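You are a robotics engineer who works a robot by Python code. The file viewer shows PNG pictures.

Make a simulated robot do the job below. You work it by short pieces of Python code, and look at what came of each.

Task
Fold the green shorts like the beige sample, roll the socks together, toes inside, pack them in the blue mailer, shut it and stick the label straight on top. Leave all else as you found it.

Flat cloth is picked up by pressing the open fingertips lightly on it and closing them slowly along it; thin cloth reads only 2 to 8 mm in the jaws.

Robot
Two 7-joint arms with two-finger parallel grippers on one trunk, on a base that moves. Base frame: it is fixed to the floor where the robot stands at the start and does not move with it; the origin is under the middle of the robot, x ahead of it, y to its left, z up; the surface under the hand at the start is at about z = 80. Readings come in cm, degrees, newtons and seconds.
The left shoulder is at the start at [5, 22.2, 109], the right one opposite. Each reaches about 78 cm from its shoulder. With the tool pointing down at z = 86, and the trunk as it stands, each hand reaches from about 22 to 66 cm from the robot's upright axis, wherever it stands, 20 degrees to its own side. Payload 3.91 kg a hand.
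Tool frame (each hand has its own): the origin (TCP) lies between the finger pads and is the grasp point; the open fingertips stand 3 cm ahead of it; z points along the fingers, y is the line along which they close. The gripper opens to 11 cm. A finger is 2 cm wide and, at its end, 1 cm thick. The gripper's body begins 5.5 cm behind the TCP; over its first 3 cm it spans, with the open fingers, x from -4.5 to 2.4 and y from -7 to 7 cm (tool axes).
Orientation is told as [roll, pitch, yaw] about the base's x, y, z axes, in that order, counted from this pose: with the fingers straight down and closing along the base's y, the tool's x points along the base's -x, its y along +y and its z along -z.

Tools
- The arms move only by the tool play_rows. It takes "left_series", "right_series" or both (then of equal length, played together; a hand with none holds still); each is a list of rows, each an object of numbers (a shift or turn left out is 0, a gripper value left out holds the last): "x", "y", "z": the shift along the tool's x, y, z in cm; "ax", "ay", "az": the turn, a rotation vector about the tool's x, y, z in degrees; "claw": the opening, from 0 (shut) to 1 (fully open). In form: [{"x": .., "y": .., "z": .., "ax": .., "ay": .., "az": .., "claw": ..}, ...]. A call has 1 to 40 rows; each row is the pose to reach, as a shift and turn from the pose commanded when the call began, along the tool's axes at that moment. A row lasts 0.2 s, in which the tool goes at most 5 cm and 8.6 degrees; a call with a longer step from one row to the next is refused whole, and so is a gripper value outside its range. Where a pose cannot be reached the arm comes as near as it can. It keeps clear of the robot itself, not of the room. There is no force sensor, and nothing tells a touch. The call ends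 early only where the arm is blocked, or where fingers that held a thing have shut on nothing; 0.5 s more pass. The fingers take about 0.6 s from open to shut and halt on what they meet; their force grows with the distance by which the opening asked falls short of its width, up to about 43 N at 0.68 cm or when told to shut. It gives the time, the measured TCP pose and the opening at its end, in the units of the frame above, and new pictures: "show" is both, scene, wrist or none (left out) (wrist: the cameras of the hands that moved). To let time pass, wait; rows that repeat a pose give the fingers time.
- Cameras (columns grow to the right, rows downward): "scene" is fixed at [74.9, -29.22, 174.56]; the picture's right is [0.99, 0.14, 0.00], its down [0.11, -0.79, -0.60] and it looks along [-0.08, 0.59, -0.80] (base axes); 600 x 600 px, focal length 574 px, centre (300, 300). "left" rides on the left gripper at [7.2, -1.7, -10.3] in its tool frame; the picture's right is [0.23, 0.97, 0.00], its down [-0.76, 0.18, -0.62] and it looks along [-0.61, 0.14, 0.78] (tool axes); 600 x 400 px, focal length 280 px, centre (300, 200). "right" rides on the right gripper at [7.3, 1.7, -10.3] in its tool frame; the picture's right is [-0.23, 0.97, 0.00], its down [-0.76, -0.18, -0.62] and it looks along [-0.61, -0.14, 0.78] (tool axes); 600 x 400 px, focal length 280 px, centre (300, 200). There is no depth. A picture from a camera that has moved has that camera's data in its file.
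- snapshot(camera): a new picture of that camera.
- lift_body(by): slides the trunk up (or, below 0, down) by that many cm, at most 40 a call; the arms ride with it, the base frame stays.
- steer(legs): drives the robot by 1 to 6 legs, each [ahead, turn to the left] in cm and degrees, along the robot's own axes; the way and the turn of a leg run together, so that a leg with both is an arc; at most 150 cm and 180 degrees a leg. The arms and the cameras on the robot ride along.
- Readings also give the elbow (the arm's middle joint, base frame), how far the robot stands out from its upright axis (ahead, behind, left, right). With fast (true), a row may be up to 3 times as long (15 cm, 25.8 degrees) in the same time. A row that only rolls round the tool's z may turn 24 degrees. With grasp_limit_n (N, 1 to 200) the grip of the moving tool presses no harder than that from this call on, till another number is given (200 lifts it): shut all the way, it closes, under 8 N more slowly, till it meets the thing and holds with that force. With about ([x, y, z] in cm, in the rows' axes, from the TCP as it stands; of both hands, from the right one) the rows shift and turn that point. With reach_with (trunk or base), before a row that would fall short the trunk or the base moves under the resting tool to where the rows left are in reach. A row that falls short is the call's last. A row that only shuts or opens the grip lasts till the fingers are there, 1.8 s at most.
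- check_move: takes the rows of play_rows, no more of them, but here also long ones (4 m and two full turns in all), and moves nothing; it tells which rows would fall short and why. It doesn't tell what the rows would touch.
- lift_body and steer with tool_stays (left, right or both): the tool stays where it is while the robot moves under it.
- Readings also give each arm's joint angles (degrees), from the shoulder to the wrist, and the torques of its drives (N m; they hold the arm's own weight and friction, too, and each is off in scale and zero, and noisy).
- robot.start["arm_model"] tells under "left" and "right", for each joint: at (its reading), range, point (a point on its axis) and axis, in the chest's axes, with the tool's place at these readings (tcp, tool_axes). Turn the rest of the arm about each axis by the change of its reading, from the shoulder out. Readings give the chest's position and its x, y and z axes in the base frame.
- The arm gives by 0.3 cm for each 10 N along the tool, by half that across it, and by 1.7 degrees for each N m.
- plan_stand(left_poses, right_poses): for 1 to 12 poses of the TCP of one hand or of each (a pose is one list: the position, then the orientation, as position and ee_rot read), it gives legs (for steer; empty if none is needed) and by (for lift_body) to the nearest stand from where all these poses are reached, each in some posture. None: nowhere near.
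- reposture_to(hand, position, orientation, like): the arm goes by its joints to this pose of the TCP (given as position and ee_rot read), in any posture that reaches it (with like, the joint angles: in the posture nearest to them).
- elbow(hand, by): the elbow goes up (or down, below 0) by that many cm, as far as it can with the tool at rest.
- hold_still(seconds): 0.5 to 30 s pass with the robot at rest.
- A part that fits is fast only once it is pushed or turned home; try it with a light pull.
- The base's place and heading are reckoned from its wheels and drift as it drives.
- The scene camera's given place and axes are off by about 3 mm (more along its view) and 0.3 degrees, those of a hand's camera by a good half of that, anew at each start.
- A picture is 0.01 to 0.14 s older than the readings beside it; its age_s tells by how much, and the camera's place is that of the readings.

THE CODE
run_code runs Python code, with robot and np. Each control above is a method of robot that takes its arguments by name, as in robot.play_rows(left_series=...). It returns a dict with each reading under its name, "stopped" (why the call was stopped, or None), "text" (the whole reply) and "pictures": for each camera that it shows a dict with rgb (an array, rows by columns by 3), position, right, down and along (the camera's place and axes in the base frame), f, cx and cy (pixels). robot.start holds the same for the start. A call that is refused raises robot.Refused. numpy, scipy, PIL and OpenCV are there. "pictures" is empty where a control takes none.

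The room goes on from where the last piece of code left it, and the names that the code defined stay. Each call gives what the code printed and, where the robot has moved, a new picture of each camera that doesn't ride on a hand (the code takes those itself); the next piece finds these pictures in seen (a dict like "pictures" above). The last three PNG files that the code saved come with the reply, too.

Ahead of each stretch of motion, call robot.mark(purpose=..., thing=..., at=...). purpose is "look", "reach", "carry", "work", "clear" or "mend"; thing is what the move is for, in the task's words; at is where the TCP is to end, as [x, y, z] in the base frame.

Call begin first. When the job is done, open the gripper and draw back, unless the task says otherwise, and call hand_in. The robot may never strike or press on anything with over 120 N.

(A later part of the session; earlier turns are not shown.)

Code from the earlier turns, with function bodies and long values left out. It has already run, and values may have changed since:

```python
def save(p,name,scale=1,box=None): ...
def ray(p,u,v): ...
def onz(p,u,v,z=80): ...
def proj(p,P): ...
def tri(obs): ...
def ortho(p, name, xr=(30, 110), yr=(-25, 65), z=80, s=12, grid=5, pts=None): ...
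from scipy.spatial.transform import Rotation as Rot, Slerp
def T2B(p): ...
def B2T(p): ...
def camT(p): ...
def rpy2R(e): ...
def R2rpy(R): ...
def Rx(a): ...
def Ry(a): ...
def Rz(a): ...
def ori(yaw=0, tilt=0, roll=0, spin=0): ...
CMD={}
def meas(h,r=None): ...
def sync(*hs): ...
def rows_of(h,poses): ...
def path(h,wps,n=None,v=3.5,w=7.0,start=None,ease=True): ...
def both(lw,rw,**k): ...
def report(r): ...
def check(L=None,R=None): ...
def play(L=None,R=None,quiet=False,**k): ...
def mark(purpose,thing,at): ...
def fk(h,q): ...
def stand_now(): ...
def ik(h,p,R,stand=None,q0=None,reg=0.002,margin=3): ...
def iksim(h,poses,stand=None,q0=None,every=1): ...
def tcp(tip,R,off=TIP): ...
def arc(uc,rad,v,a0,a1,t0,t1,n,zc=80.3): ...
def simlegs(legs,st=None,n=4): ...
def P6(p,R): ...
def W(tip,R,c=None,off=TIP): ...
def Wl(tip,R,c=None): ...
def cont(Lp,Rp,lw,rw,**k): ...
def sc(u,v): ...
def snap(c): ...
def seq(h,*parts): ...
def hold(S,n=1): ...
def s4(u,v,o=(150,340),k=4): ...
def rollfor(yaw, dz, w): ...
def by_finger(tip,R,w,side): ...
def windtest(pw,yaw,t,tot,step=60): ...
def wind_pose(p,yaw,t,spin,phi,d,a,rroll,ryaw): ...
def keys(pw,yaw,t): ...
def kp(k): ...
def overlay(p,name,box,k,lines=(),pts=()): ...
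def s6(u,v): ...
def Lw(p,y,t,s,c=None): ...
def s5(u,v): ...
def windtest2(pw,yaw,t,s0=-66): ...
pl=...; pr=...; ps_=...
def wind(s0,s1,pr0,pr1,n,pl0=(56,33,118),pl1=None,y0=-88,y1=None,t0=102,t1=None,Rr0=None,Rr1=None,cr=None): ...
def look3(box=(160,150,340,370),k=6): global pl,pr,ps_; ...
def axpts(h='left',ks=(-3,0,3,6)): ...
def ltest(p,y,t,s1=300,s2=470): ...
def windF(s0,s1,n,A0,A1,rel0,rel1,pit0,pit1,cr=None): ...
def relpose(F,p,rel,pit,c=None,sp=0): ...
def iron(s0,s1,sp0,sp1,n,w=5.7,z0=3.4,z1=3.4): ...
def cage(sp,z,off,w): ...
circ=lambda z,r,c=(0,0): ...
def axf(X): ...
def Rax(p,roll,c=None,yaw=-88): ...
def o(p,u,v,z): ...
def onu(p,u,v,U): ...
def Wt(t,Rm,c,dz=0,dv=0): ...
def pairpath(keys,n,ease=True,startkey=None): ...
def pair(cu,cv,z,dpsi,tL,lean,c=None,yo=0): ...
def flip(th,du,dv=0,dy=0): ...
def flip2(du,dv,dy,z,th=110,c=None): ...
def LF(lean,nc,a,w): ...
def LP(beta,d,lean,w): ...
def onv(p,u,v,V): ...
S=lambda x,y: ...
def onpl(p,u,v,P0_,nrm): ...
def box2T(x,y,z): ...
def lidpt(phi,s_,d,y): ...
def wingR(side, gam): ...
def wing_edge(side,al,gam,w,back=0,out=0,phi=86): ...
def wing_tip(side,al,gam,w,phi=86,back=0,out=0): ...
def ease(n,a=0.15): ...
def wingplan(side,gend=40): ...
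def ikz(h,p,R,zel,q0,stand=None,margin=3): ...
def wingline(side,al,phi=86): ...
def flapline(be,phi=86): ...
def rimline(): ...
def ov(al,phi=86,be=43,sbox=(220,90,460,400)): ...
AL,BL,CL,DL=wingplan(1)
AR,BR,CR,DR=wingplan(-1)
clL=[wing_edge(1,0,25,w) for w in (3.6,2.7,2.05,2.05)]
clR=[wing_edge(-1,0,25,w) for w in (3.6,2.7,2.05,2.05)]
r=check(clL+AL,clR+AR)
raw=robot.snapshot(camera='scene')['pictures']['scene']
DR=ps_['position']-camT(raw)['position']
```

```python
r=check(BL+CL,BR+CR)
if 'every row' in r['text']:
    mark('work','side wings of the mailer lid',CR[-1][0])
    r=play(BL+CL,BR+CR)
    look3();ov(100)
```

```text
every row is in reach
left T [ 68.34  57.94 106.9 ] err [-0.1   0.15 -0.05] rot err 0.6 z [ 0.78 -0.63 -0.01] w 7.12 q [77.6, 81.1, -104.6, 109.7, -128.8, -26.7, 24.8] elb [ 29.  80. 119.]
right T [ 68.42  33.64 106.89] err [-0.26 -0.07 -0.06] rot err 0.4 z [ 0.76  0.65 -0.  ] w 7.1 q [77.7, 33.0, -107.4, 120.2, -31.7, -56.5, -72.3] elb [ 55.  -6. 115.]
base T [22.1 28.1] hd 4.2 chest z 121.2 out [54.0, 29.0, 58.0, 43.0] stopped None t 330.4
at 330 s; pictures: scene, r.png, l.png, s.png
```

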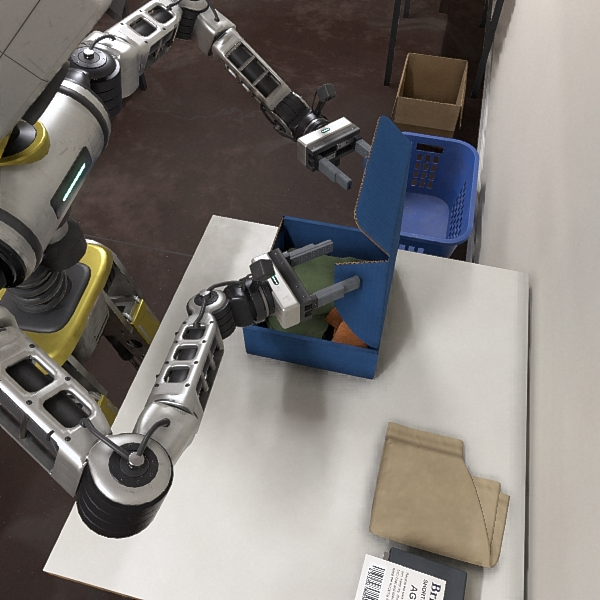

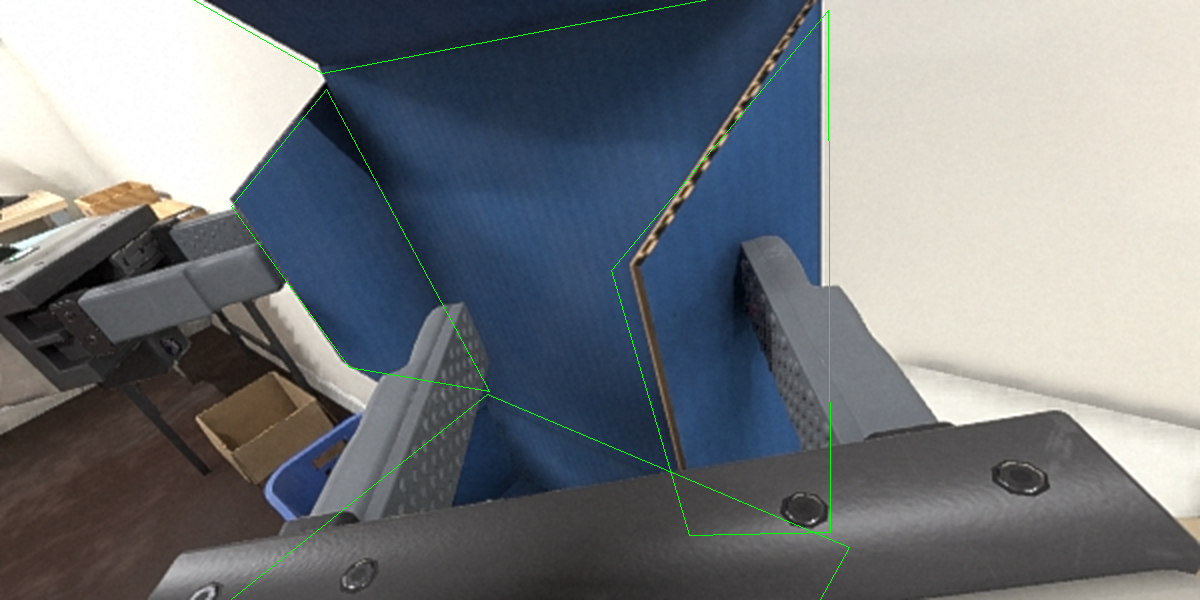

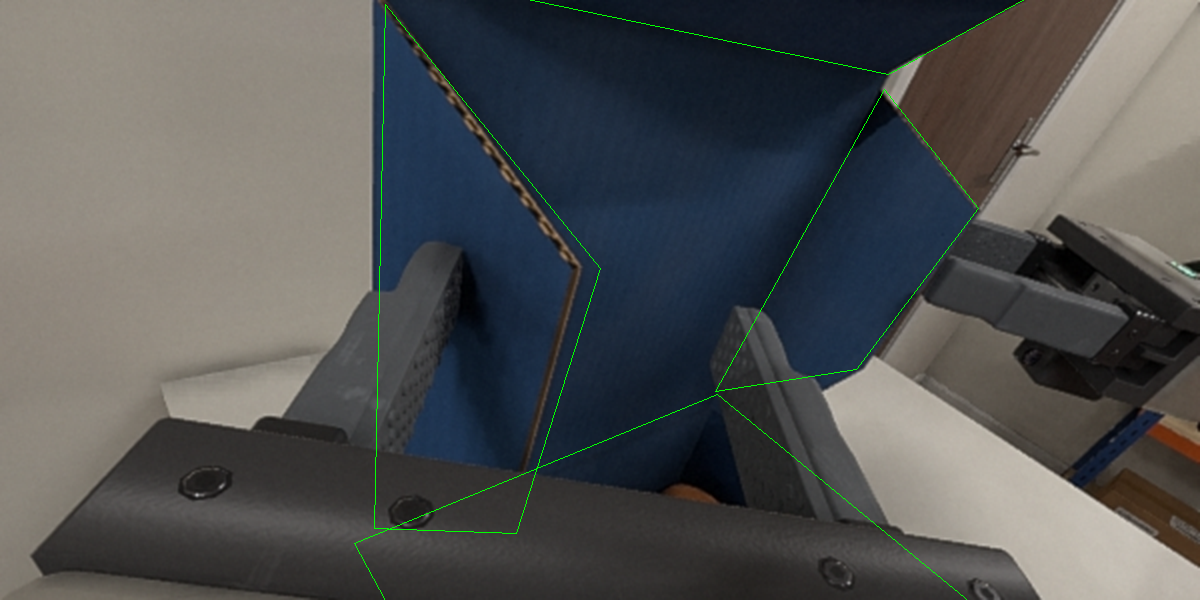

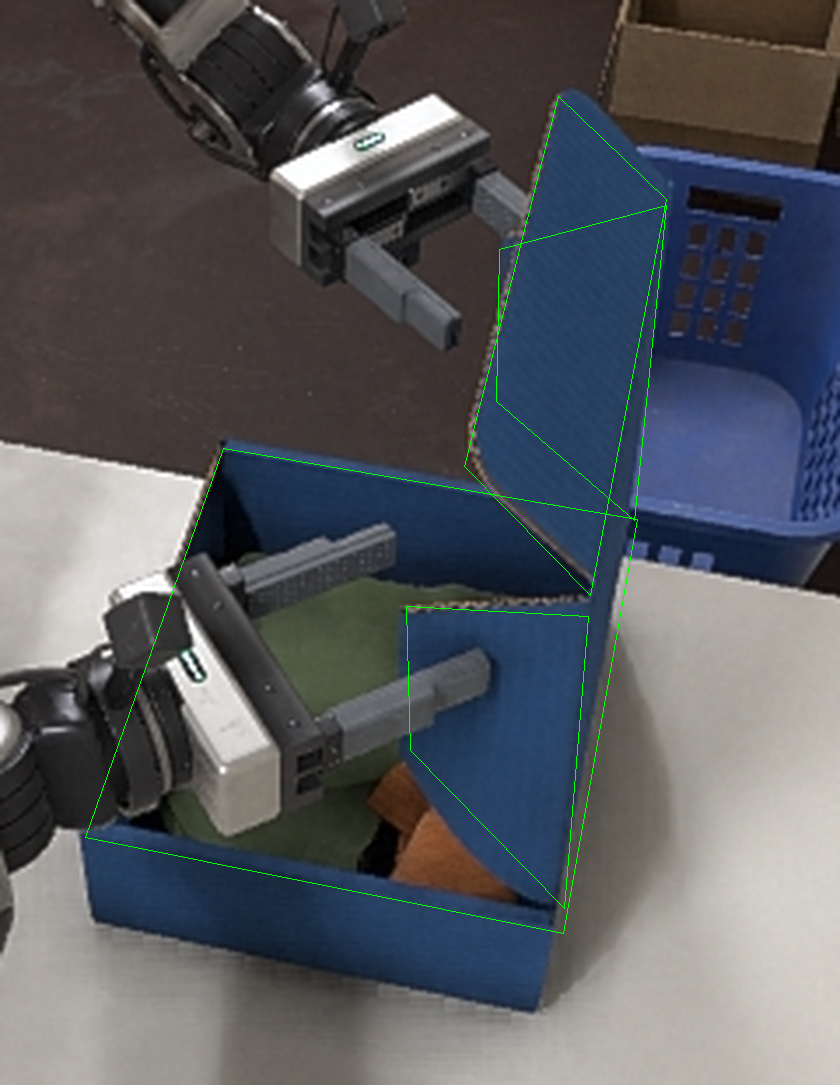

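```python
def planD(side):
    out=[]
    for i,k in enumerate(ease(16)):
        out.append(wing_tip(side,100+min(1,(i+1)/2)*2.5,50-10*k,7.05,86-59*k))
    return out
wL,wR=planD(1),planD(-1)
r=check(wL,wR)
if 'every row' in r['text']:
    mark('work','lid of the mailer',wR[-1][0])
    r=play(wL,wR)
    look3();ov(100,27,43,(160,170,420,420))
```

```text
every row is in reach
left T [55.62 58.28 93.51] err [-0.1   0.01  0.06] rot err 0.5 z [ 0.66 -0.75  0.  ] w 7.08 q [63.5, 80.3, -122.1, 102.7, -135.7, -56.0, 11.3] elb [ 29.  80. 117.]
right T [55.82 32.76 93.41] err [-0.15 -0.2  -0.04] rot err 0.6 z [0.63 0.78 0.  ] w 7.08 q [58.0, 32.3, -122.2, 117.4, -65.7, -61.8, -62.8] elb [ 51.  -7. 106.]
base T [22.1 28.1] hd 4.2 chest z 121.23 out [41.0, 29.0, 57.0, 44.0] stopped None t 333.9
at 334 s; pictures: scene, r.png, l.png, s.png
```

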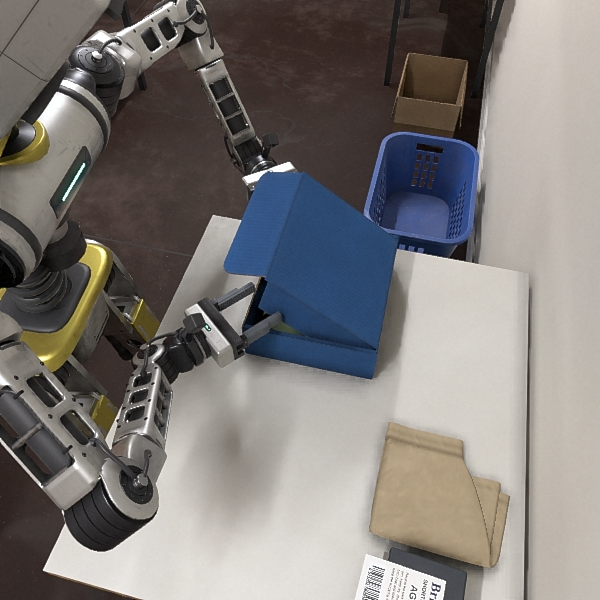

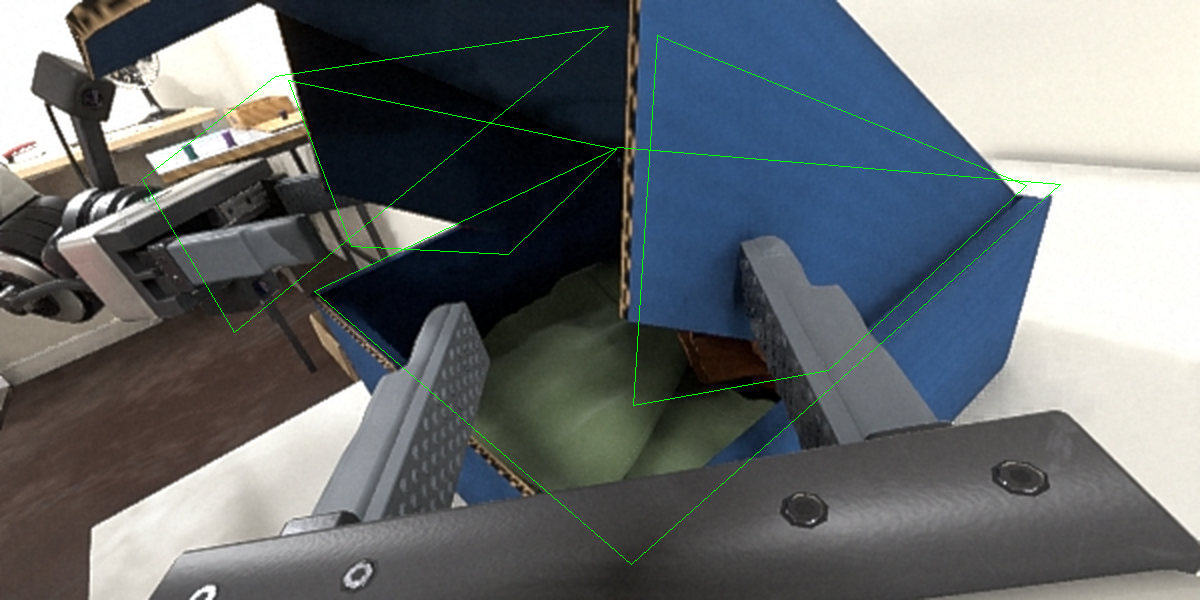

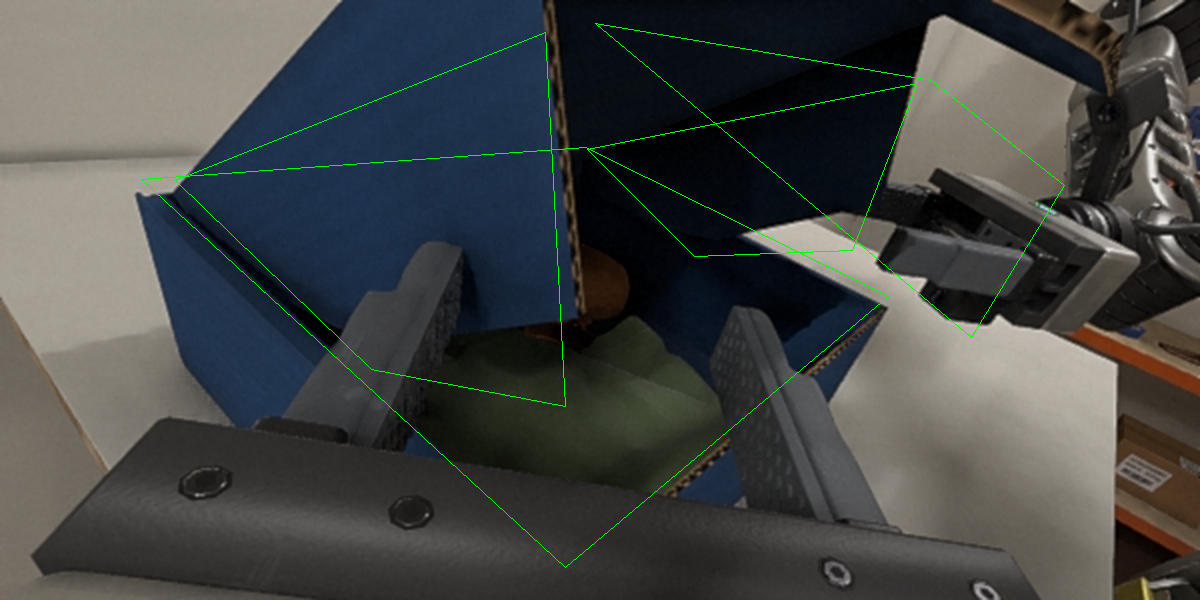

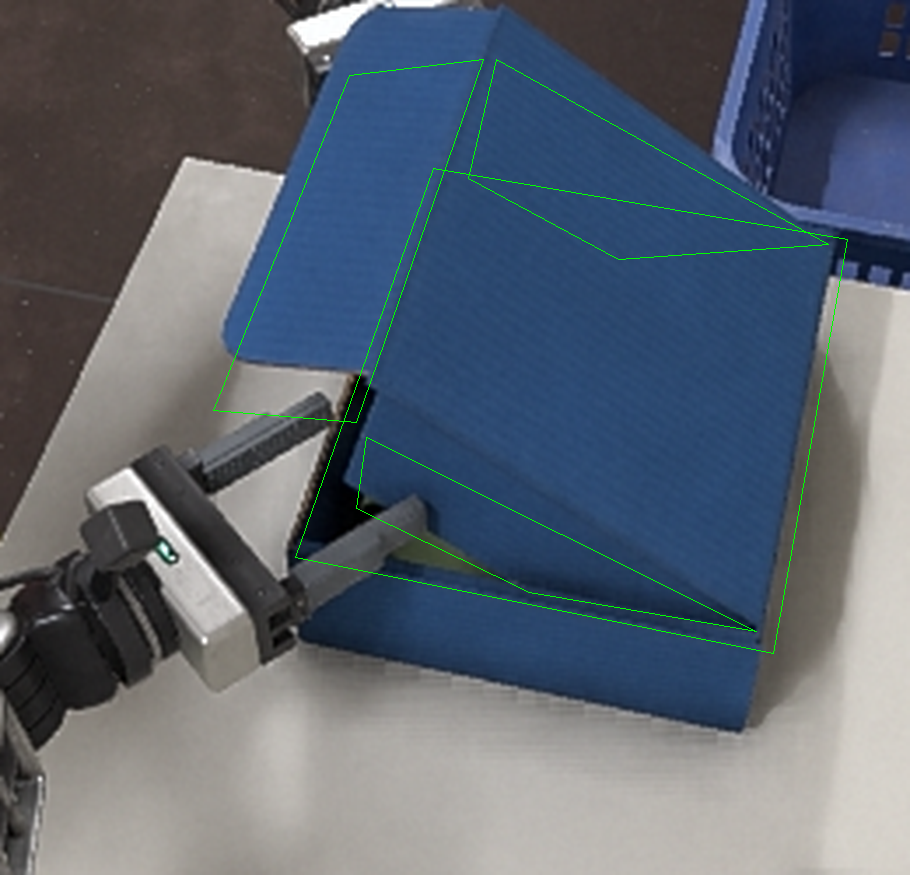

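```python
save(pr,'r.png',2,None);save(pl,'l.png',2,None)
# right wing front-lower corner seen in right cam (622,320)/2 and in left cam? scene (348,484)
sx=lambda x,y:(160+x/3.5,170+y/3.5)
print('Rwing corner',tri([(pr,624/2,320/2),(ps_,*sx(346,484))]))
print('Rwing corner via left',tri([(pr,624/2,320/2),(pl,884/2,228/2)]))
print('Lwing corner',tri([(pl,580/2,316/2),(pr,326/2,196/2)]))
print('R back corner',tri([(pr,1050/2,196/2),(ps_,*sx(757,642))]))
for nm,xy in (('FR',(290,547)),('BR',(757,642)),('BL',(838,240))): print(nm,onz(ps_,*sx(*xy),89.2))
print('lid front R',onv(ps_,*sx(366,382),32.6),'lid front L',onv(ps_,*sx(503,6),59.4))
```

```text
Rwing corner (array([56.86972867, 32.93544241, 94.27153382]), [0.01, 0.01])
Rwing corner via left (array([56.66567859, 33.42291649, 93.47268826]), [0.71, 0.71])
Lwing corner (array([56.87005821, 57.86713931, 94.13340611]), [0.01, 0.01])
R back corner (array([78.0966155 , 31.73957719, 89.17624334]), [0.23, 0.23])
FR [53.8914226  31.86092816 89.2       ]
BR [78.09407629 31.99425091 89.2       ]
BL [78.20274217 59.95802235 89.2       ]
lid front R [ 58.45316002  32.6        103.14425429] lid front L [ 58.35706992  59.4        102.92832847]
at 334 s; pictures: r.png, l.png
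```

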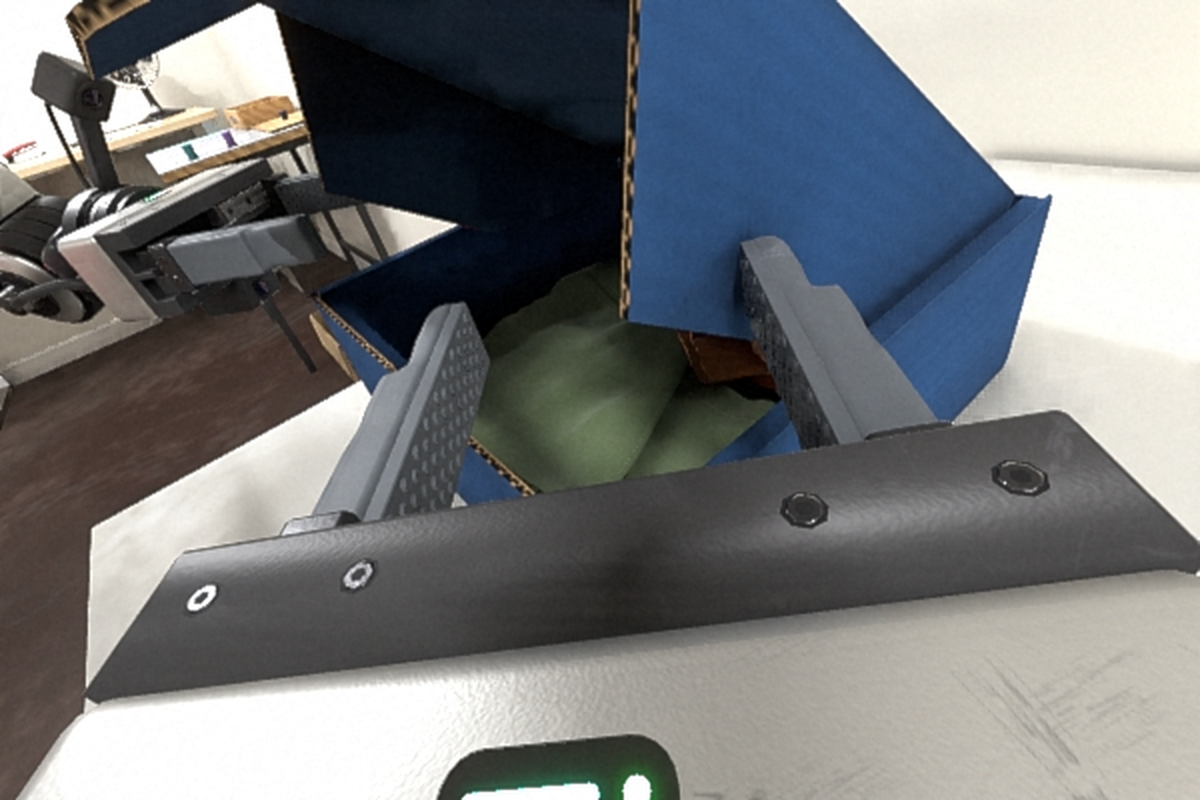

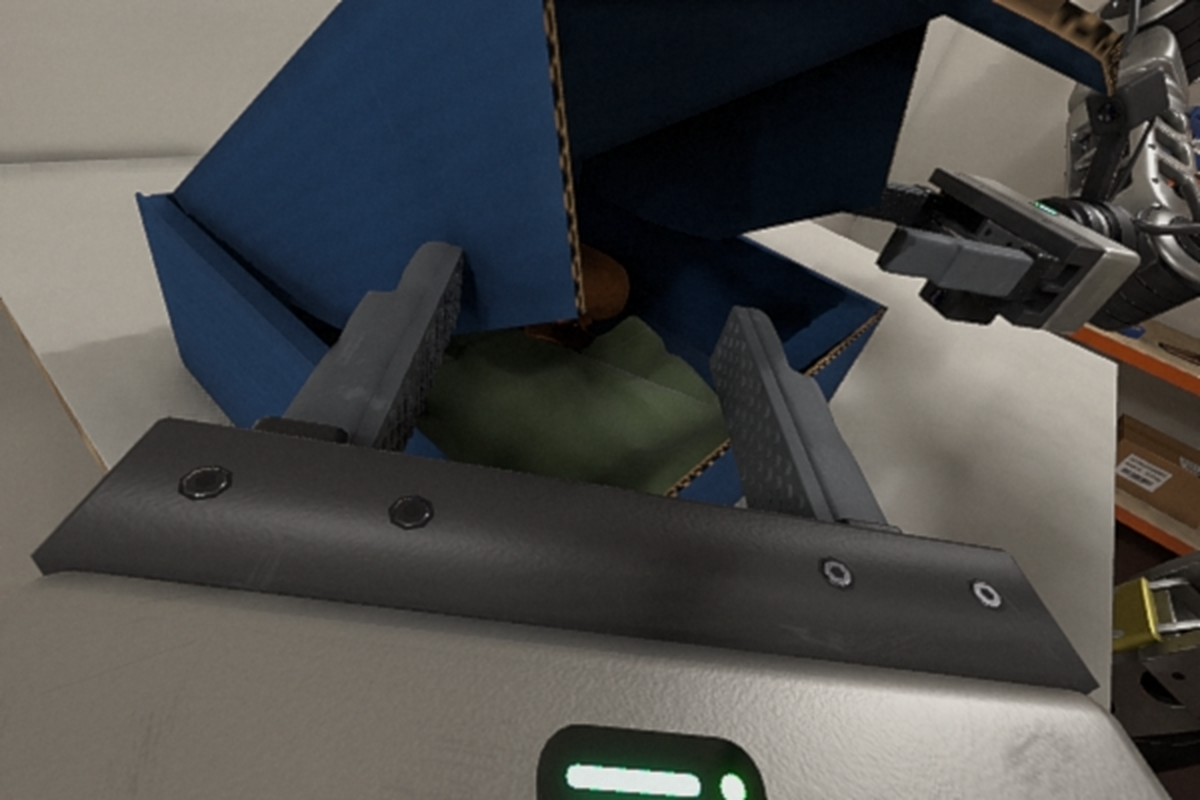

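```python
def rel(h,side):
    p,R=CMD[h];out=[]
    for k in (0.25,0.65,0.92,1.0): out.append((p+k*np.array([-0.4,0,-2.0]),R,None))
    p1=out[-1][0]
    ex=0.0 if side<0 else 0.5
    for dv,b in ((0.4,0),(1.0,0.0),(1.5,0.7),(1.8,2.2),(2.0,3.8),(2.0,4.6)):
        out.append((p1+np.array([0,side*dv*(1+ex*0.6),0.25*b])-R[:,2]*b,R,None))
    return out
rl,rr_=rel('left',1),rel('right',-1)
r=check(rl,rr_)
if 'every row' in r['text']:
    mark('work','lid of the mailer',rr_[3][0])
    r=play(rl,rr_)
    HB=np.array([78.1,45.95,89.0]);YB=0.0
    look3();ov(90,29,43,(160,170,420,420))
```

```text
every row is in reach
left T [52.27 64.39 92.62] err [-0.07  0.01  0.02] rot err 0.2 z [ 0.65 -0.76  0.  ] w 7.08 q [60.9, 84.8, -123.4, 94.4, -142.0, -67.0, 17.3] elb [ 26.  80. 118.]
right T [52.57 27.23 92.54] err [-0.08 -0.18 -0.06] rot err 0.7 z [0.63 0.78 0.  ] w 7.08 q [54.0, 43.1, -125.8, 122.5, -77.4, -61.7, -60.2] elb [ 48. -12. 107.]
base T [22.1 28.1] hd 4.2 chest z 121.23 out [38.0, 29.0, 57.0, 48.0] stopped None t 336.3
at 336 s; pictures: scene, r.png, l.png, s.png
```

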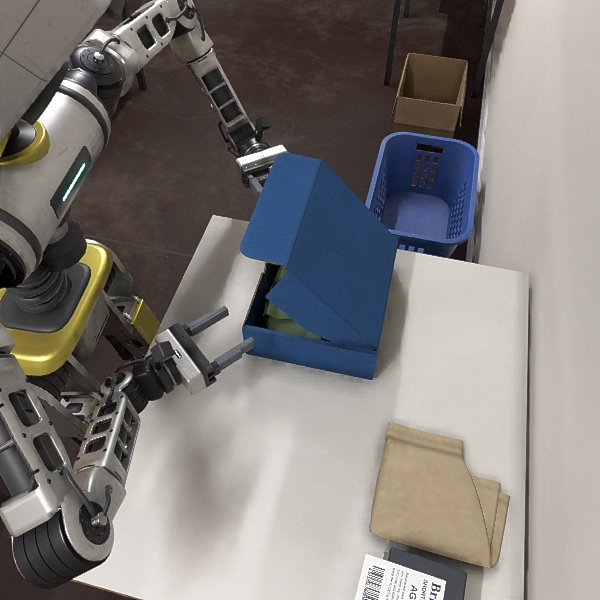

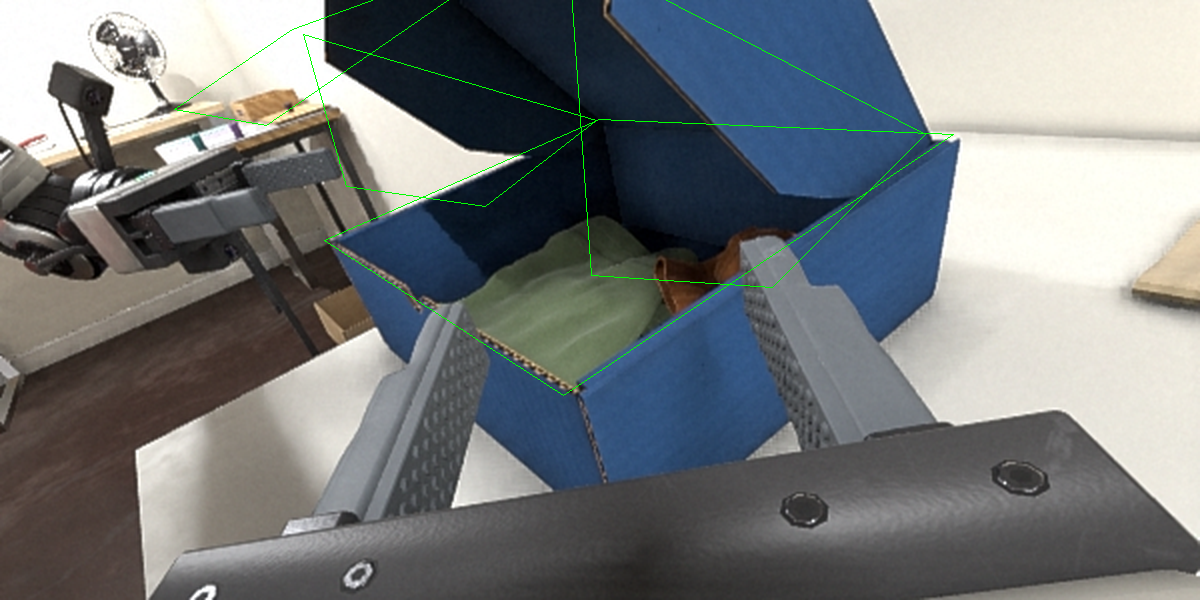

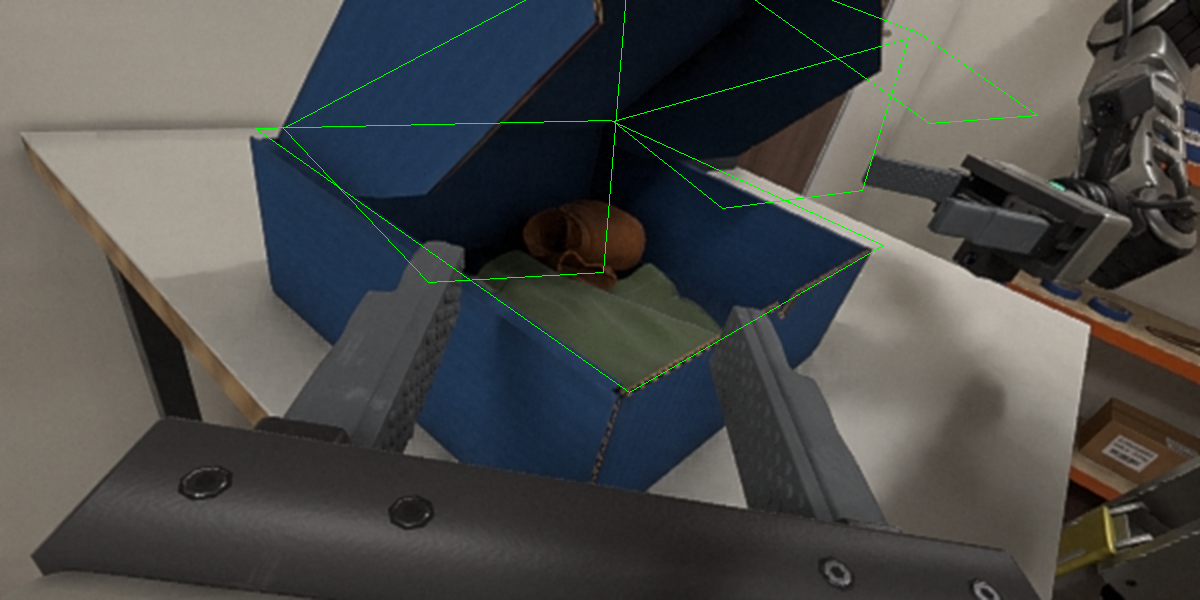

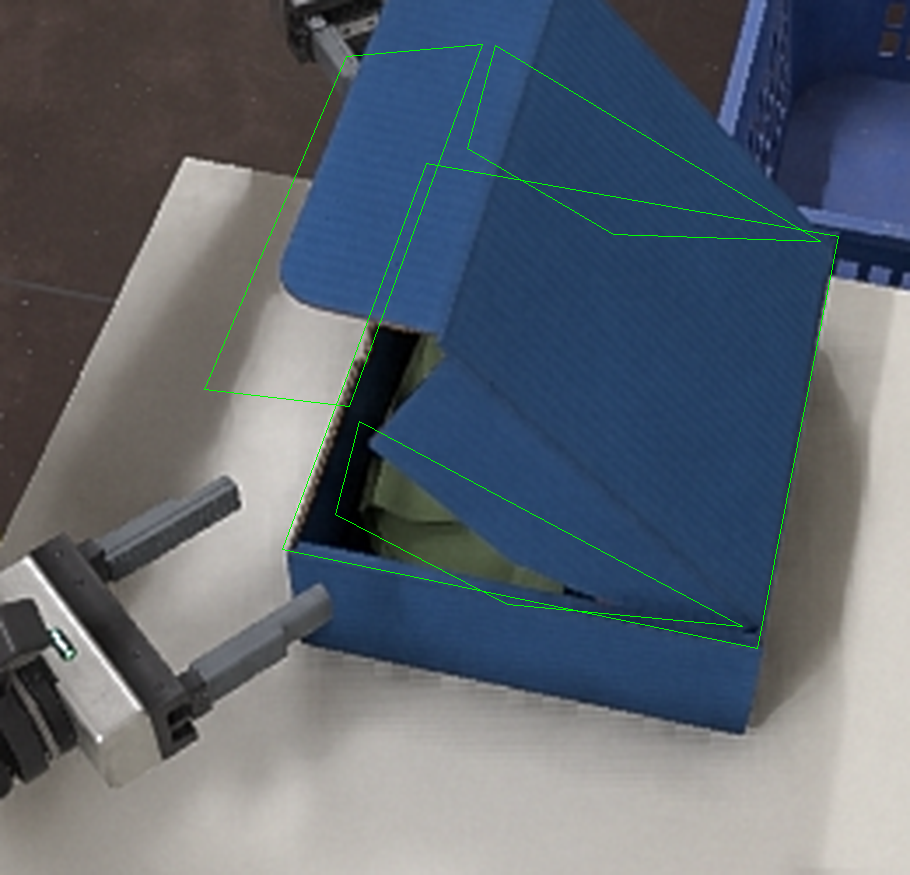

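```python
save(pr,'r.png',6,(330,30,500,150));save(pl,'l.png',6,(110,30,280,150));save(ps_,'s.png',7,(255,260,390,370))
print('Rwing corner',tri([(pr,607/2,10/2),(ps_,*sx(369,442)),(pl,882/2,70/2)]))
print('Lwing corner',tri([(pl,600/2,20/2),(pr,326/2,60/2)]))
print('R knee',tri([(pr,779/2,194/2),(pl,738/2,150/2)]),'L knee',tri([(pl,428/2,195/2),(pr,470/2,150/2)]))
print('lid front R',onv(ps_,*sx(440,340),32.6))
```

```text
Rwing corner (array([58.56385884, 32.45937687, 98.57845961]), [0.2, 0.21, 0.22])
Lwing corner (array([58.52825373, 59.30171965, 98.55350018]), [0.14, 0.14])
R knee (array([65.6984865, 32.4198793, 91.115229 ]), [0.1, 0.1]) L knee (array([65.48480888, 59.40953798, 90.96098576]), [0.13, 0.13])
lid front R [ 62.03088271  32.6        107.13793394]
at 336 s; pictures: r.png, l.png, s.png
```

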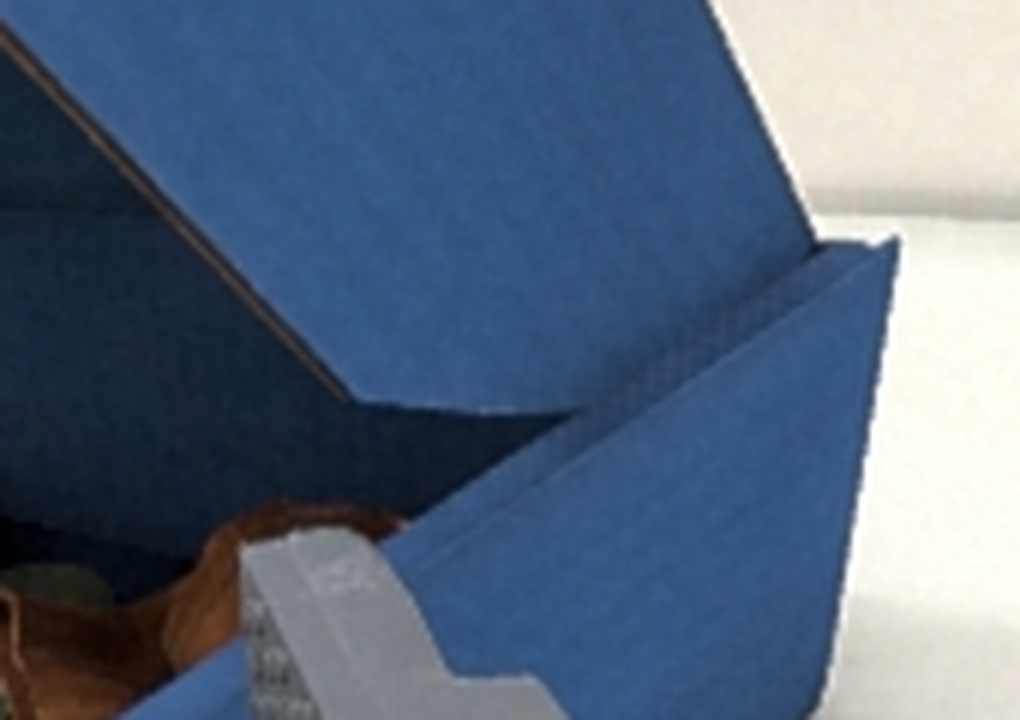

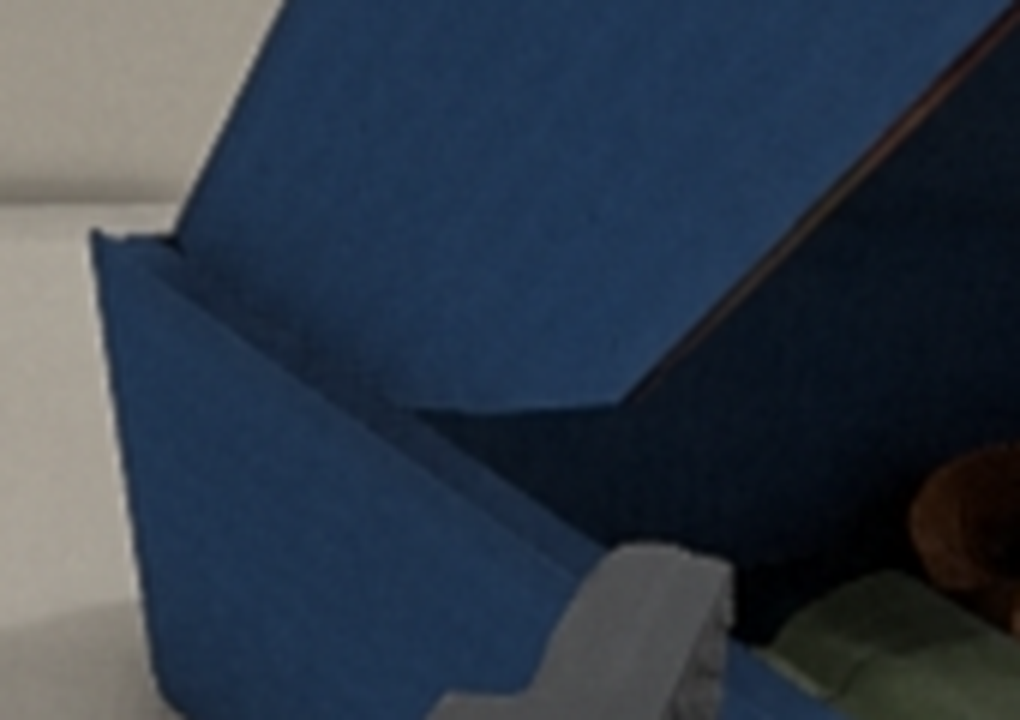

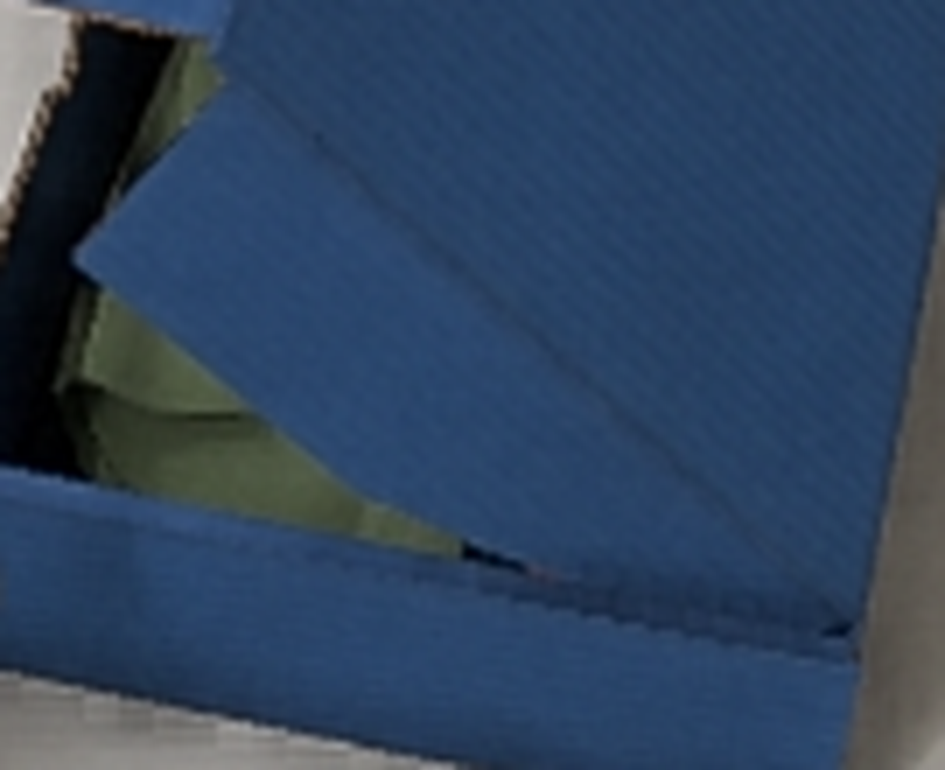

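```python
def pushR(th,ps=30):
    t,p=np.radians(th),np.radians(ps)
    z=np.array([np.cos(t)*np.cos(p),np.sin(p),-np.sin(t)*np.cos(p)]);y=np.array([np.sin(t),0,np.cos(t)])
    return np.stack([np.cross(y,z),y,z],1)
LL=23.7
def flap_pose(phi,be,th,w,d=5.0,gap=0.0,y=0.0,hb=None):
    hb=HB if hb is None else np.array(hb)
    f=np.radians(phi);g=np.radians(phi-be)
    Cc=hb+np.array([-LL*np.cos(f),y,LL*np.sin(f)]);t=np.array([-np.cos(g),0,np.sin(g)]);n=np.array([np.sin(g),0,np.cos(g)])
    R=pushR(th)
    if R[:,1]@n>0: off=np.array([-1,-w/2-1,3.]);dd=d+1
    else: off=np.array([-1,-w/2,3.]);dd=d
    P=Cc+t*dd+n*(0.18+gap)
    p=P-R@off
    up=p+R@np.array([-1,w/2,3.]);nl=np.array([np.sin(f),0,np.cos(f)])
    return (p,R,w/11),float((up-hb)@nl-0.18),float((up-Cc)@np.array([np.cos(f),0,-np.sin(f)]))
HB=np.array([78.1,45.95,89.0])
for phi,be in ((48.5,43),(48,52),(43,62),(37,72),(31,85),(28.5,96),(27,106)):
    ps,cl_,e=flap_pose(phi,be,50,5.6);print(phi,be,np.round(ps[0],1),round(cl_,2),round(e,2))
RB=ori(0,0,0,180)
Lw_=[(np.array([58,70,97.]),ori(-45,58,0,180),9/11),(np.array([72,68.5,100.]),ori(-22,22,0,180),1.0),(np.array([80.3,57,96.5]),ori(-2,3,0,180),1.0),(np.array([80.4,48.5,92.5]),RB,1.0),(np.array([79.35,47.5,90.0]),RB,1.0)]
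h0=flap_pose(48.5,43,50,5.6,gap=1.2)[0]
Rw_=[(np.array([50.5,27.5,104.]),Rot.from_matrix(CMD['right'][1]).as_matrix()@Rot.from_rotvec(0.45*(Rot.from_matrix(CMD['right'][1].T@pushR(50)).as_rotvec())).as_matrix(),6.3/11),(h0[0]+[-2.5,-9,1.5],pushR(50),5.6/11),h0]
bl,br=both(Lw_,Rw_);print(len(bl));check(bl,br)
iksim('left',bl,every=3);q=iksim('right',br,every=3)
q=iksim('right',[flap_pose(phi,be,50,5.6)[0] for phi,be in ((48.5,43),(48,52),(43,62),(37,72),(31,85),(28.5,96),(27,106))]+[flap_pose(16,106,61,5.6)[0]],q0=q)
```

```text
48.5 43 [ 57.4  45.3 112.3] 2.46 -4.34
48 52 [ 57.2  45.3 111.2] 1.8 -3.61
43 62 [ 56.   45.3 108.2] 1.16 -2.17
37 72 [ 55.1  45.3 104.8] 0.6 -0.54
31 85 [ 54.9  45.3 101.4] 0.15 1.21
28.5 96 [55.3 45.3 99.9] 0.04 2.4
27 106 [56.  45.3 99.1] 0.12 3.39
23
left hand would fall short: row 13, 14, 15, 16, 17, 18, 19, 20, 21, 22, 23 (row 13: joint 2, 5 at its end (1 is at the shoulder); short by 2.2 cm and 7.0 degrees; another posture of the arm reaches the last pose; with reach_with the robot looks for a place from which the rows are in reach)
right hand would fall short: row 7, 8, 9, 10, 11, 12, 13, 14, 15, 16, 17, 18, 19, 20, 21, 22, 23 (row 7: joint 4 at its end (1 is at the shoulder); short by 1.6 cm and 4.0 degrees; another posture of the arm reaches the last pose; with reach_with the robot looks for a place from which the rows are in reach)
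left 0 [52.4 64.6 92.7] [  62   85 -123   95 -143  -66   18] 0.0 0.0 elb [ 26.  80. 118.] wr [40. 79. 93.]
left 3 [54.  67.4 94.5] [  67   93 -116   98 -158  -52   36] 0.0 0.0 elb [ 23.  80. 120.] wr [42. 81. 98.]
left 6 [58.1 70.  97.1] [ -15  107  -30  102 -161  -36   53] 0.0 0.0 elb [ 27.  80. 128.] wr [ 47.  81. 107.]
left 9 [64.7 69.6 99. ] [ -35  130  -12  102 -154  -23   74] 0.0 0.0 elb [ 36.  74. 136.] wr [ 55.  77. 114.]
left 11 [69.7 68.9 99.9] [ -43  144   -7   94 -161  -23  100] 0.31 2.3 elb [ 42.  70. 137.] wr [ 61.  74. 116.]
left 12 [ 72.   68.5 100. ] [ -46  144   -4   91 -161  -22  103] 1.26 9.4 elb [ 43.  70. 136.] wr [ 62.  74. 116.]
left 13 [74.4 67.1 99.7] [ -50  144    0   88 -161  -22  109] 2.1 15.4 elb [ 44.  69. 135.] wr [ 64.  73. 115.]
left 14 [77.  64.4 98.9] [ -54  144    5   86 -161  -19  114] 3.1 22.1 elb [ 45.  69. 134.] wr [ 65.  71. 113.]
left 15 [79.1 60.9 97.8] [ -59  144   11   86 -161  -16  119] 4.2 28.8 elb [ 46.  69. 132.] wr [ 66.  69. 112.]
left 16 [80.3 57.6 96.7] [ -62  144   16   88 -161  -12  124] 5.2 34.6 elb [ 46.  69. 131.] wr [ 66.  66. 110.]
left 17 [80.3 54.2 95.6] [ -63  144   19   92 -161   -7  126] 5.94 37.0 elb [ 47.  69. 131.] wr [ 65.  64. 109.]
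left 18 [80.4 50.8 94.2] [ -63  144   21   96 -161   -3  127] 7.23 38.5 elb [ 47.  69. 131.] wr [ 64.  61. 109.]
left 19 [80.4 48.8 92.8] [ -63  144   22   99 -161   -1  128] 8.49 39.1 elb [ 47.  69. 131.] wr [ 64.  60. 109.]
left 20 [80.1 47.9 91.4] [ -63  144   22  100 -161    0  129] 9.29 38.6 elb [ 47.  69. 131.] wr [ 63.  60. 109.]
left 21 [79.5 47.6 90.4] [-63 144  37  96 -70  36  39] 11.08 18.3 elb [ 47.  69. 131.] wr [ 67.  56. 115.]
left 22 [79.4 47.5 90. ] [-63 144  36  96 -70  35  39] 11.21 18.2 elb [ 47.  69. 131.] wr [ 67.  56. 114.]
right 0 [52.6 27.4 92.8] [  54   43 -125  123  -76  -62  -62] 0.0 0.0 elb [ 48. -11. 107.] wr [41. 13. 93.]
right 3 [51.6 27.4 95.9] [  60   46 -127  133  -66  -59  -76] 0.0 0.0 elb [ 49. -13. 109.] wr [40. 13. 98.]
right 5 [50.9 27.4 99.4] [  67   46 -128  141  -54  -59  -89] 0.79 1.6 elb [ 50. -13. 112.] wr [ 40.  13. 102.]
right 6 [ 50.6  27.5 101.1] [  69   47 -127  141  -51  -56  -93] 2.25 4.6 elb [ 50. -13. 112.] wr [ 41.  13. 103.]
right 7 [ 50.5  27.5 102.7] [  66   49 -119  141  -46  -49 -101] 3.66 7.1 elb [ 49. -14. 112.] wr [ 42.  13. 103.]
right 8 [ 50.5  27.5 104.3] [  50   54  -96  141  -29  -37 -123] 4.97 9.1 elb [ 45. -15. 109.] wr [ 44.  13. 105.]
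right 9 [ 50.7  27.8 106. ] [  56   52  -90  141   -2  -35 -141] 6.09 10.0 elb [ 47. -15. 110.] wr [ 47.  14. 109.]
right 10 [ 51.1  28.5 107.9] [  98   42 -112  141   20  -41 -130] 6.33 10.1 elb [ 53. -11. 124.] wr [ 49.  17. 116.]
right 11 [ 51.6  29.5 109.7] [ 129   25 -125  141   30  -39 -110] 5.31 9.6 elb [ 52.  -3. 138.] wr [ 47.  20. 121.]
right 12 [ 52.3  30.7 111.4] [ 147   13 -130  141   32  -33  -97] 3.83 7.6 elb [ 46.   2. 145.] wr [ 46.  22. 124.]
right 13 [ 53.   32.1 112.9] [ 156    7 -131  141   33  -29  -91] 2.23 4.6 elb [ 42.   5. 148.] wr [ 45.  23. 125.]
right 14 [ 53.8  33.6 114.1] [ 161    4 -130  141   34  -28  -90] 0.59 1.2 elb [ 39.   6. 149.] wr [ 44.  23. 126.]
right 15 [ 54.5  35.2 114.8] [ 166   -1 -130  138   38  -23  -92] 0.0 0.0 elb [ 37.   9. 150.] wr [ 44.  25. 127.]
right 18 [ 56.4  40.8 114.7] [ 166  -12 -129  124   52  -17 -103] 0.0 0.0 elb [ 36.  15. 149.] wr [ 46.  31. 127.]
right 21 [ 57.4  45.  113.6] [ 164  -20 -129  115   58  -15 -106] 0.0 0.0 elb [ 37.  19. 147.] wr [ 47.  36. 126.]
right 22 [ 57.5  45.3 113.5] [ 163  -20 -128  114   60  -16 -108] 0.0 0.0 elb [ 37.  19. 147.] wr [ 47.  36. 126.]
right 0 [ 57.4  45.3 112.3] [ 160  -20 -128  115   57  -19 -107] 0.0 0.0 elb [ 39.  19. 147.] wr [ 47.  36. 125.]
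right 1 [ 57.2  45.3 111.2] [ 157  -20 -127  115   54  -22 -105] 0.0 0.0 elb [ 40.  19. 146.] wr [ 47.  36. 124.]
right 2 [ 56.   45.3 108.2] [ 149  -20 -125  117   50  -31 -104] 0.0 0.0 elb [ 43.  19. 144.] wr [ 45.  36. 121.]
right 3 [ 55.1  45.3 104.8] [ 138  -20 -124  118   46  -41 -105] 0.0 0.0 elb [ 47.  19. 141.] wr [ 44.  36. 117.]
right 4 [ 54.9  45.3 101.4] [ 128  -20 -125  117   41  -48 -106] 0.0 0.0 elb [ 50.  20. 137.] wr [ 44.  36. 114.]
right 5 [55.3 45.3 99.9] [ 124  -20 -127  115   38  -50 -107] 0.0 0.0 elb [ 51.  20. 136.] wr [ 45.  36. 113.]
right 6 [56.  45.3 99.1] [ 122  -20 -128  114   36  -50 -107] 0.0 0.0 elb [ 52.  20. 135.] wr [ 45.  36. 112.]
right 7 [56.1 45.3 94.6] [ 115  -18 -132  109   36  -39 -108] 0.0 0.0 elb [ 54.  19. 132.] wr [ 48.  36. 109.]
at 336 s; pictures: scene
```

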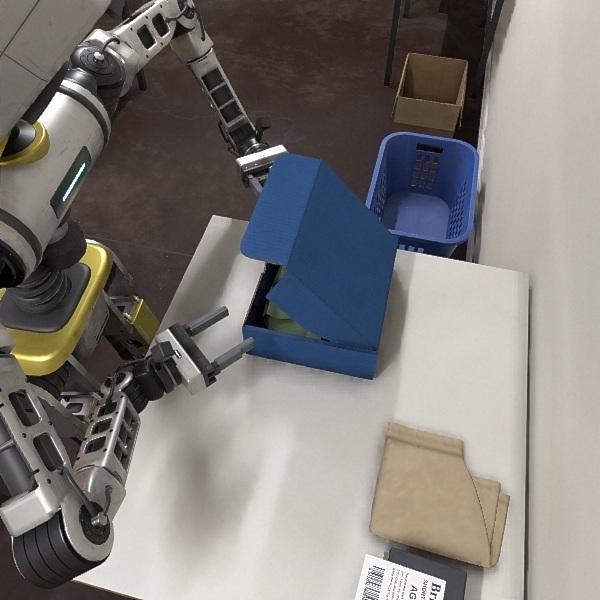

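```python
PSI=30
def flap_pose(phi,be,th,w,d=5.0,gap=0.0,y=0.0,hb=None,psi=None):
    hb=HB if hb is None else np.array(hb)
    f=np.radians(phi);g=np.radians(phi-be)
    Cc=hb+np.array([-LL*np.cos(f),y,LL*np.sin(f)]);t=np.array([-np.cos(g),0,np.sin(g)]);n=np.array([np.sin(g),0,np.cos(g)])
    R=pushR(th,PSI if psi is None else psi)
    if R[:,1]@n>0: off=np.array([-1,-w/2-1,3.]);dd=d+1
    else: off=np.array([-1,-w/2,3.]);dd=d
    P=Cc+t*dd+n*(0.18+gap)
    p=P-R@off
    up=p+R@np.array([-1,w/2,3.]);nl=np.array([np.sin(f),0,np.cos(f)])
    return (p,R,w/11),float((up-hb)@nl-0.18),float((up-Cc)@np.array([np.cos(f),0,-np.sin(f)]))
for psi,y in ((30,-5),(45,-8.5),(60,-8.5),(75,-8.5)):
  for zel in (110,120):
    q=np.array([70,40,-100,125,0,-50,-120.]);print('psi',psi,'zel',zel)
    for phi,be,th in ((48.5,43,50),(37,72,50),(27,106,50),(16,106,61)):
        ps=flap_pose(phi,be,th,5.6,y=y,psi=psi)[0]
        q,e1,e2,pts=ikz('right',ps[0],ps[1],zel,q);print('  ',np.round(q).astype(int),e1,e2,np.round(pts[3]),np.round(pts[5]))
for v in (38.5,41,47):
  for zel in (112,118,124):
    q,e1,e2,pts=ikz('left',[79.35,v,90],RB,zel,np.array([70,30,-90,40,-90,80,0.]));print('L',v,np.round(q).astype(int),e1,e2,np.round(pts[3]))
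```

```text
psi 30 zel 110
   [  82   10  -76  125   44  -90 -169] 0.02 0.1 [ 58.   5. 117.] [ 47.  31. 125.]
   [  68    9  -83  128   27  -91 -169] 0.0 0.0 [ 56.   6. 110.] [ 44.  31. 117.]
   [  68   12  -94  124   21  -81 -164] 0.0 0.0 [ 56.   4. 110.] [ 45.  31. 112.]
   [  68   14  -97  118   29  -71 -161] 0.0 0.0 [ 56.   3. 110.] [ 48.  31. 109.]
psi 30 zel 120
   [  87   11  -80  125   46  -86 -165] 0.0 0.0 [ 59.   5. 120.] [ 47.  31. 125.]
   [  88    9  -97  128   35  -80 -151] 0.0 0.0 [ 59.   6. 120.] [ 44.  31. 117.]
   [  89    7 -110  124   27  -72 -143] 0.0 0.0 [ 59.   6. 120.] [ 45.  31. 112.]
   [  89    8 -115  118   32  -59 -140] 0.0 0.0 [ 59.   6. 120.] [ 48.  31. 109.]
psi 45 zel 110
   [  84   30  -82  135   42  -63 -169] 0.03 0.2 [ 56.  -5. 119.] [ 49.  23. 122.]
   [  69   30  -87  137   23  -65 -169] 0.0 0.0 [ 55.  -5. 112.] [ 47.  23. 115.]
   [  65   31  -96  131   13  -56 -166] 0.0 0.0 [ 54.  -6. 110.] [ 48.  23. 109.]
   [  66   31 -100  125   19  -47 -162] 0.0 0.0 [ 54.  -6. 110.] [ 50.  23. 106.]
psi 45 zel 120
   [  87   31  -84  135   43  -62 -167] 0.0 0.0 [ 56.  -5. 120.] [ 49.  23. 122.]
   [  88   28 -105  137   21  -58 -150] 0.0 0.0 [ 57.  -4. 120.] [ 47.  23. 115.]
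   [  89   24 -119  131    6  -53 -138] 0.0 0.0 [ 57.  -2. 120.] [ 48.  23. 109.]
   [  90   22 -124  125    6  -41 -129] 0.0 0.0 [ 58.  -1. 120.] [ 50.  23. 106.]
psi 60 zel 110
   [  85   41  -91  135   35  -36 -169] 0.03 0.2 [ 54. -10. 119.] [ 52.  19. 119.]
   [  68   40  -92  135   17  -37 -169] 0.01 0.0 [ 52. -10. 112.] [ 49.  19. 111.]
   [  63   40  -98  128    4  -30 -163] 0.0 0.0 [ 51. -10. 110.] [ 50.  19. 106.]
   [  64   38 -104  121    4  -22 -154] 0.0 0.0 [ 52.  -9. 110.] [ 52.  19. 102.]
psi 60 zel 120
   [  87   41  -93  135   35  -35 -167] 0.0 0.0 [ 54. -10. 120.] [ 52.  19. 119.]
   [  89   37 -113  135   -1  -34 -139] 0.0 0.0 [ 55.  -8. 120.] [ 49.  19. 112.]
   [  90   31 -126  128  -25  -34 -117] 0.0 0.0 [ 56.  -6. 120.] [ 50.  19. 106.]
   [  90   26 -133  121  -36  -30  -95] 0.0 0.0 [ 57.  -3. 120.] [ 52.  19. 102.]
psi 75 zel 110
   [  82   46  -95  129   28  -10 -169] 0.02 0.1 [ 52. -12. 118.] [ 55.  16. 115.]
   [  63   46  -92  127   11  -10 -169] 0.0 0.0 [ 50. -12. 111.] [ 53.  16. 108.]
   [  61   43 -100  119  -57   -6 -106] 0.0 0.0 [ 50. -11. 110.] [ 54.  16. 102.]
   [  52   41  -94  112   10    3 -169] 0.01 0.0 [ 49. -10. 106.] [54. 16. 98.]
psi 75 zel 120
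   [  88   45 -102  129    6   -9 -145] 0.0 0.0 [ 52. -12. 120.] [ 55.  16. 115.]
   [  89   40 -121  127  -57  -20  -90] 0.0 0.0 [ 54. -10. 120.] [ 53.  16. 108.]
   [  90   31 -134  119  -74  -32  -72] 0.0 0.0 [ 56.  -6. 120.] [ 54.  16. 102.]
   [  91   22 -144  112  -80  -40  -53] 0.0 0.0 [ 57.  -2. 120.] [54. 16. 98.]
L 38.5 [  71    1  -71   38 -116   86   31] 0.0 0.0 [ 54.  52. 112.]
L 38.5 [  85    1 -116   38  -72   71   32] 0.0 0.0 [ 55.  51. 118.]
L 38.5 [  93   -6 -144   39  -41   62   26] 0.01 0.0 [ 55.  49. 121.]
L 41 [  71    6  -73   42 -114   86   30] 0.0 0.0 [ 54.  54. 112.]
L 41 [  85    5 -113   42  -75   71   31] 0.0 0.0 [ 55.  53. 118.]
L 41 [  94   -2 -144   42  -42   61   24] 0.01 0.0 [ 55.  51. 122.]
L 47 [  71   14  -73   46 -112   85   26] 0.0 0.0 [ 53.  58. 112.]
L 47 [  85   13 -111   46  -78   71   27] 0.0 0.0 [ 54.  58. 118.]
L 47 [  96    6 -144   46  -44   59   20] 0.0 0.0 [ 55.  55. 122.]
at 336 s; pictures: none, as the robot has not moved
```

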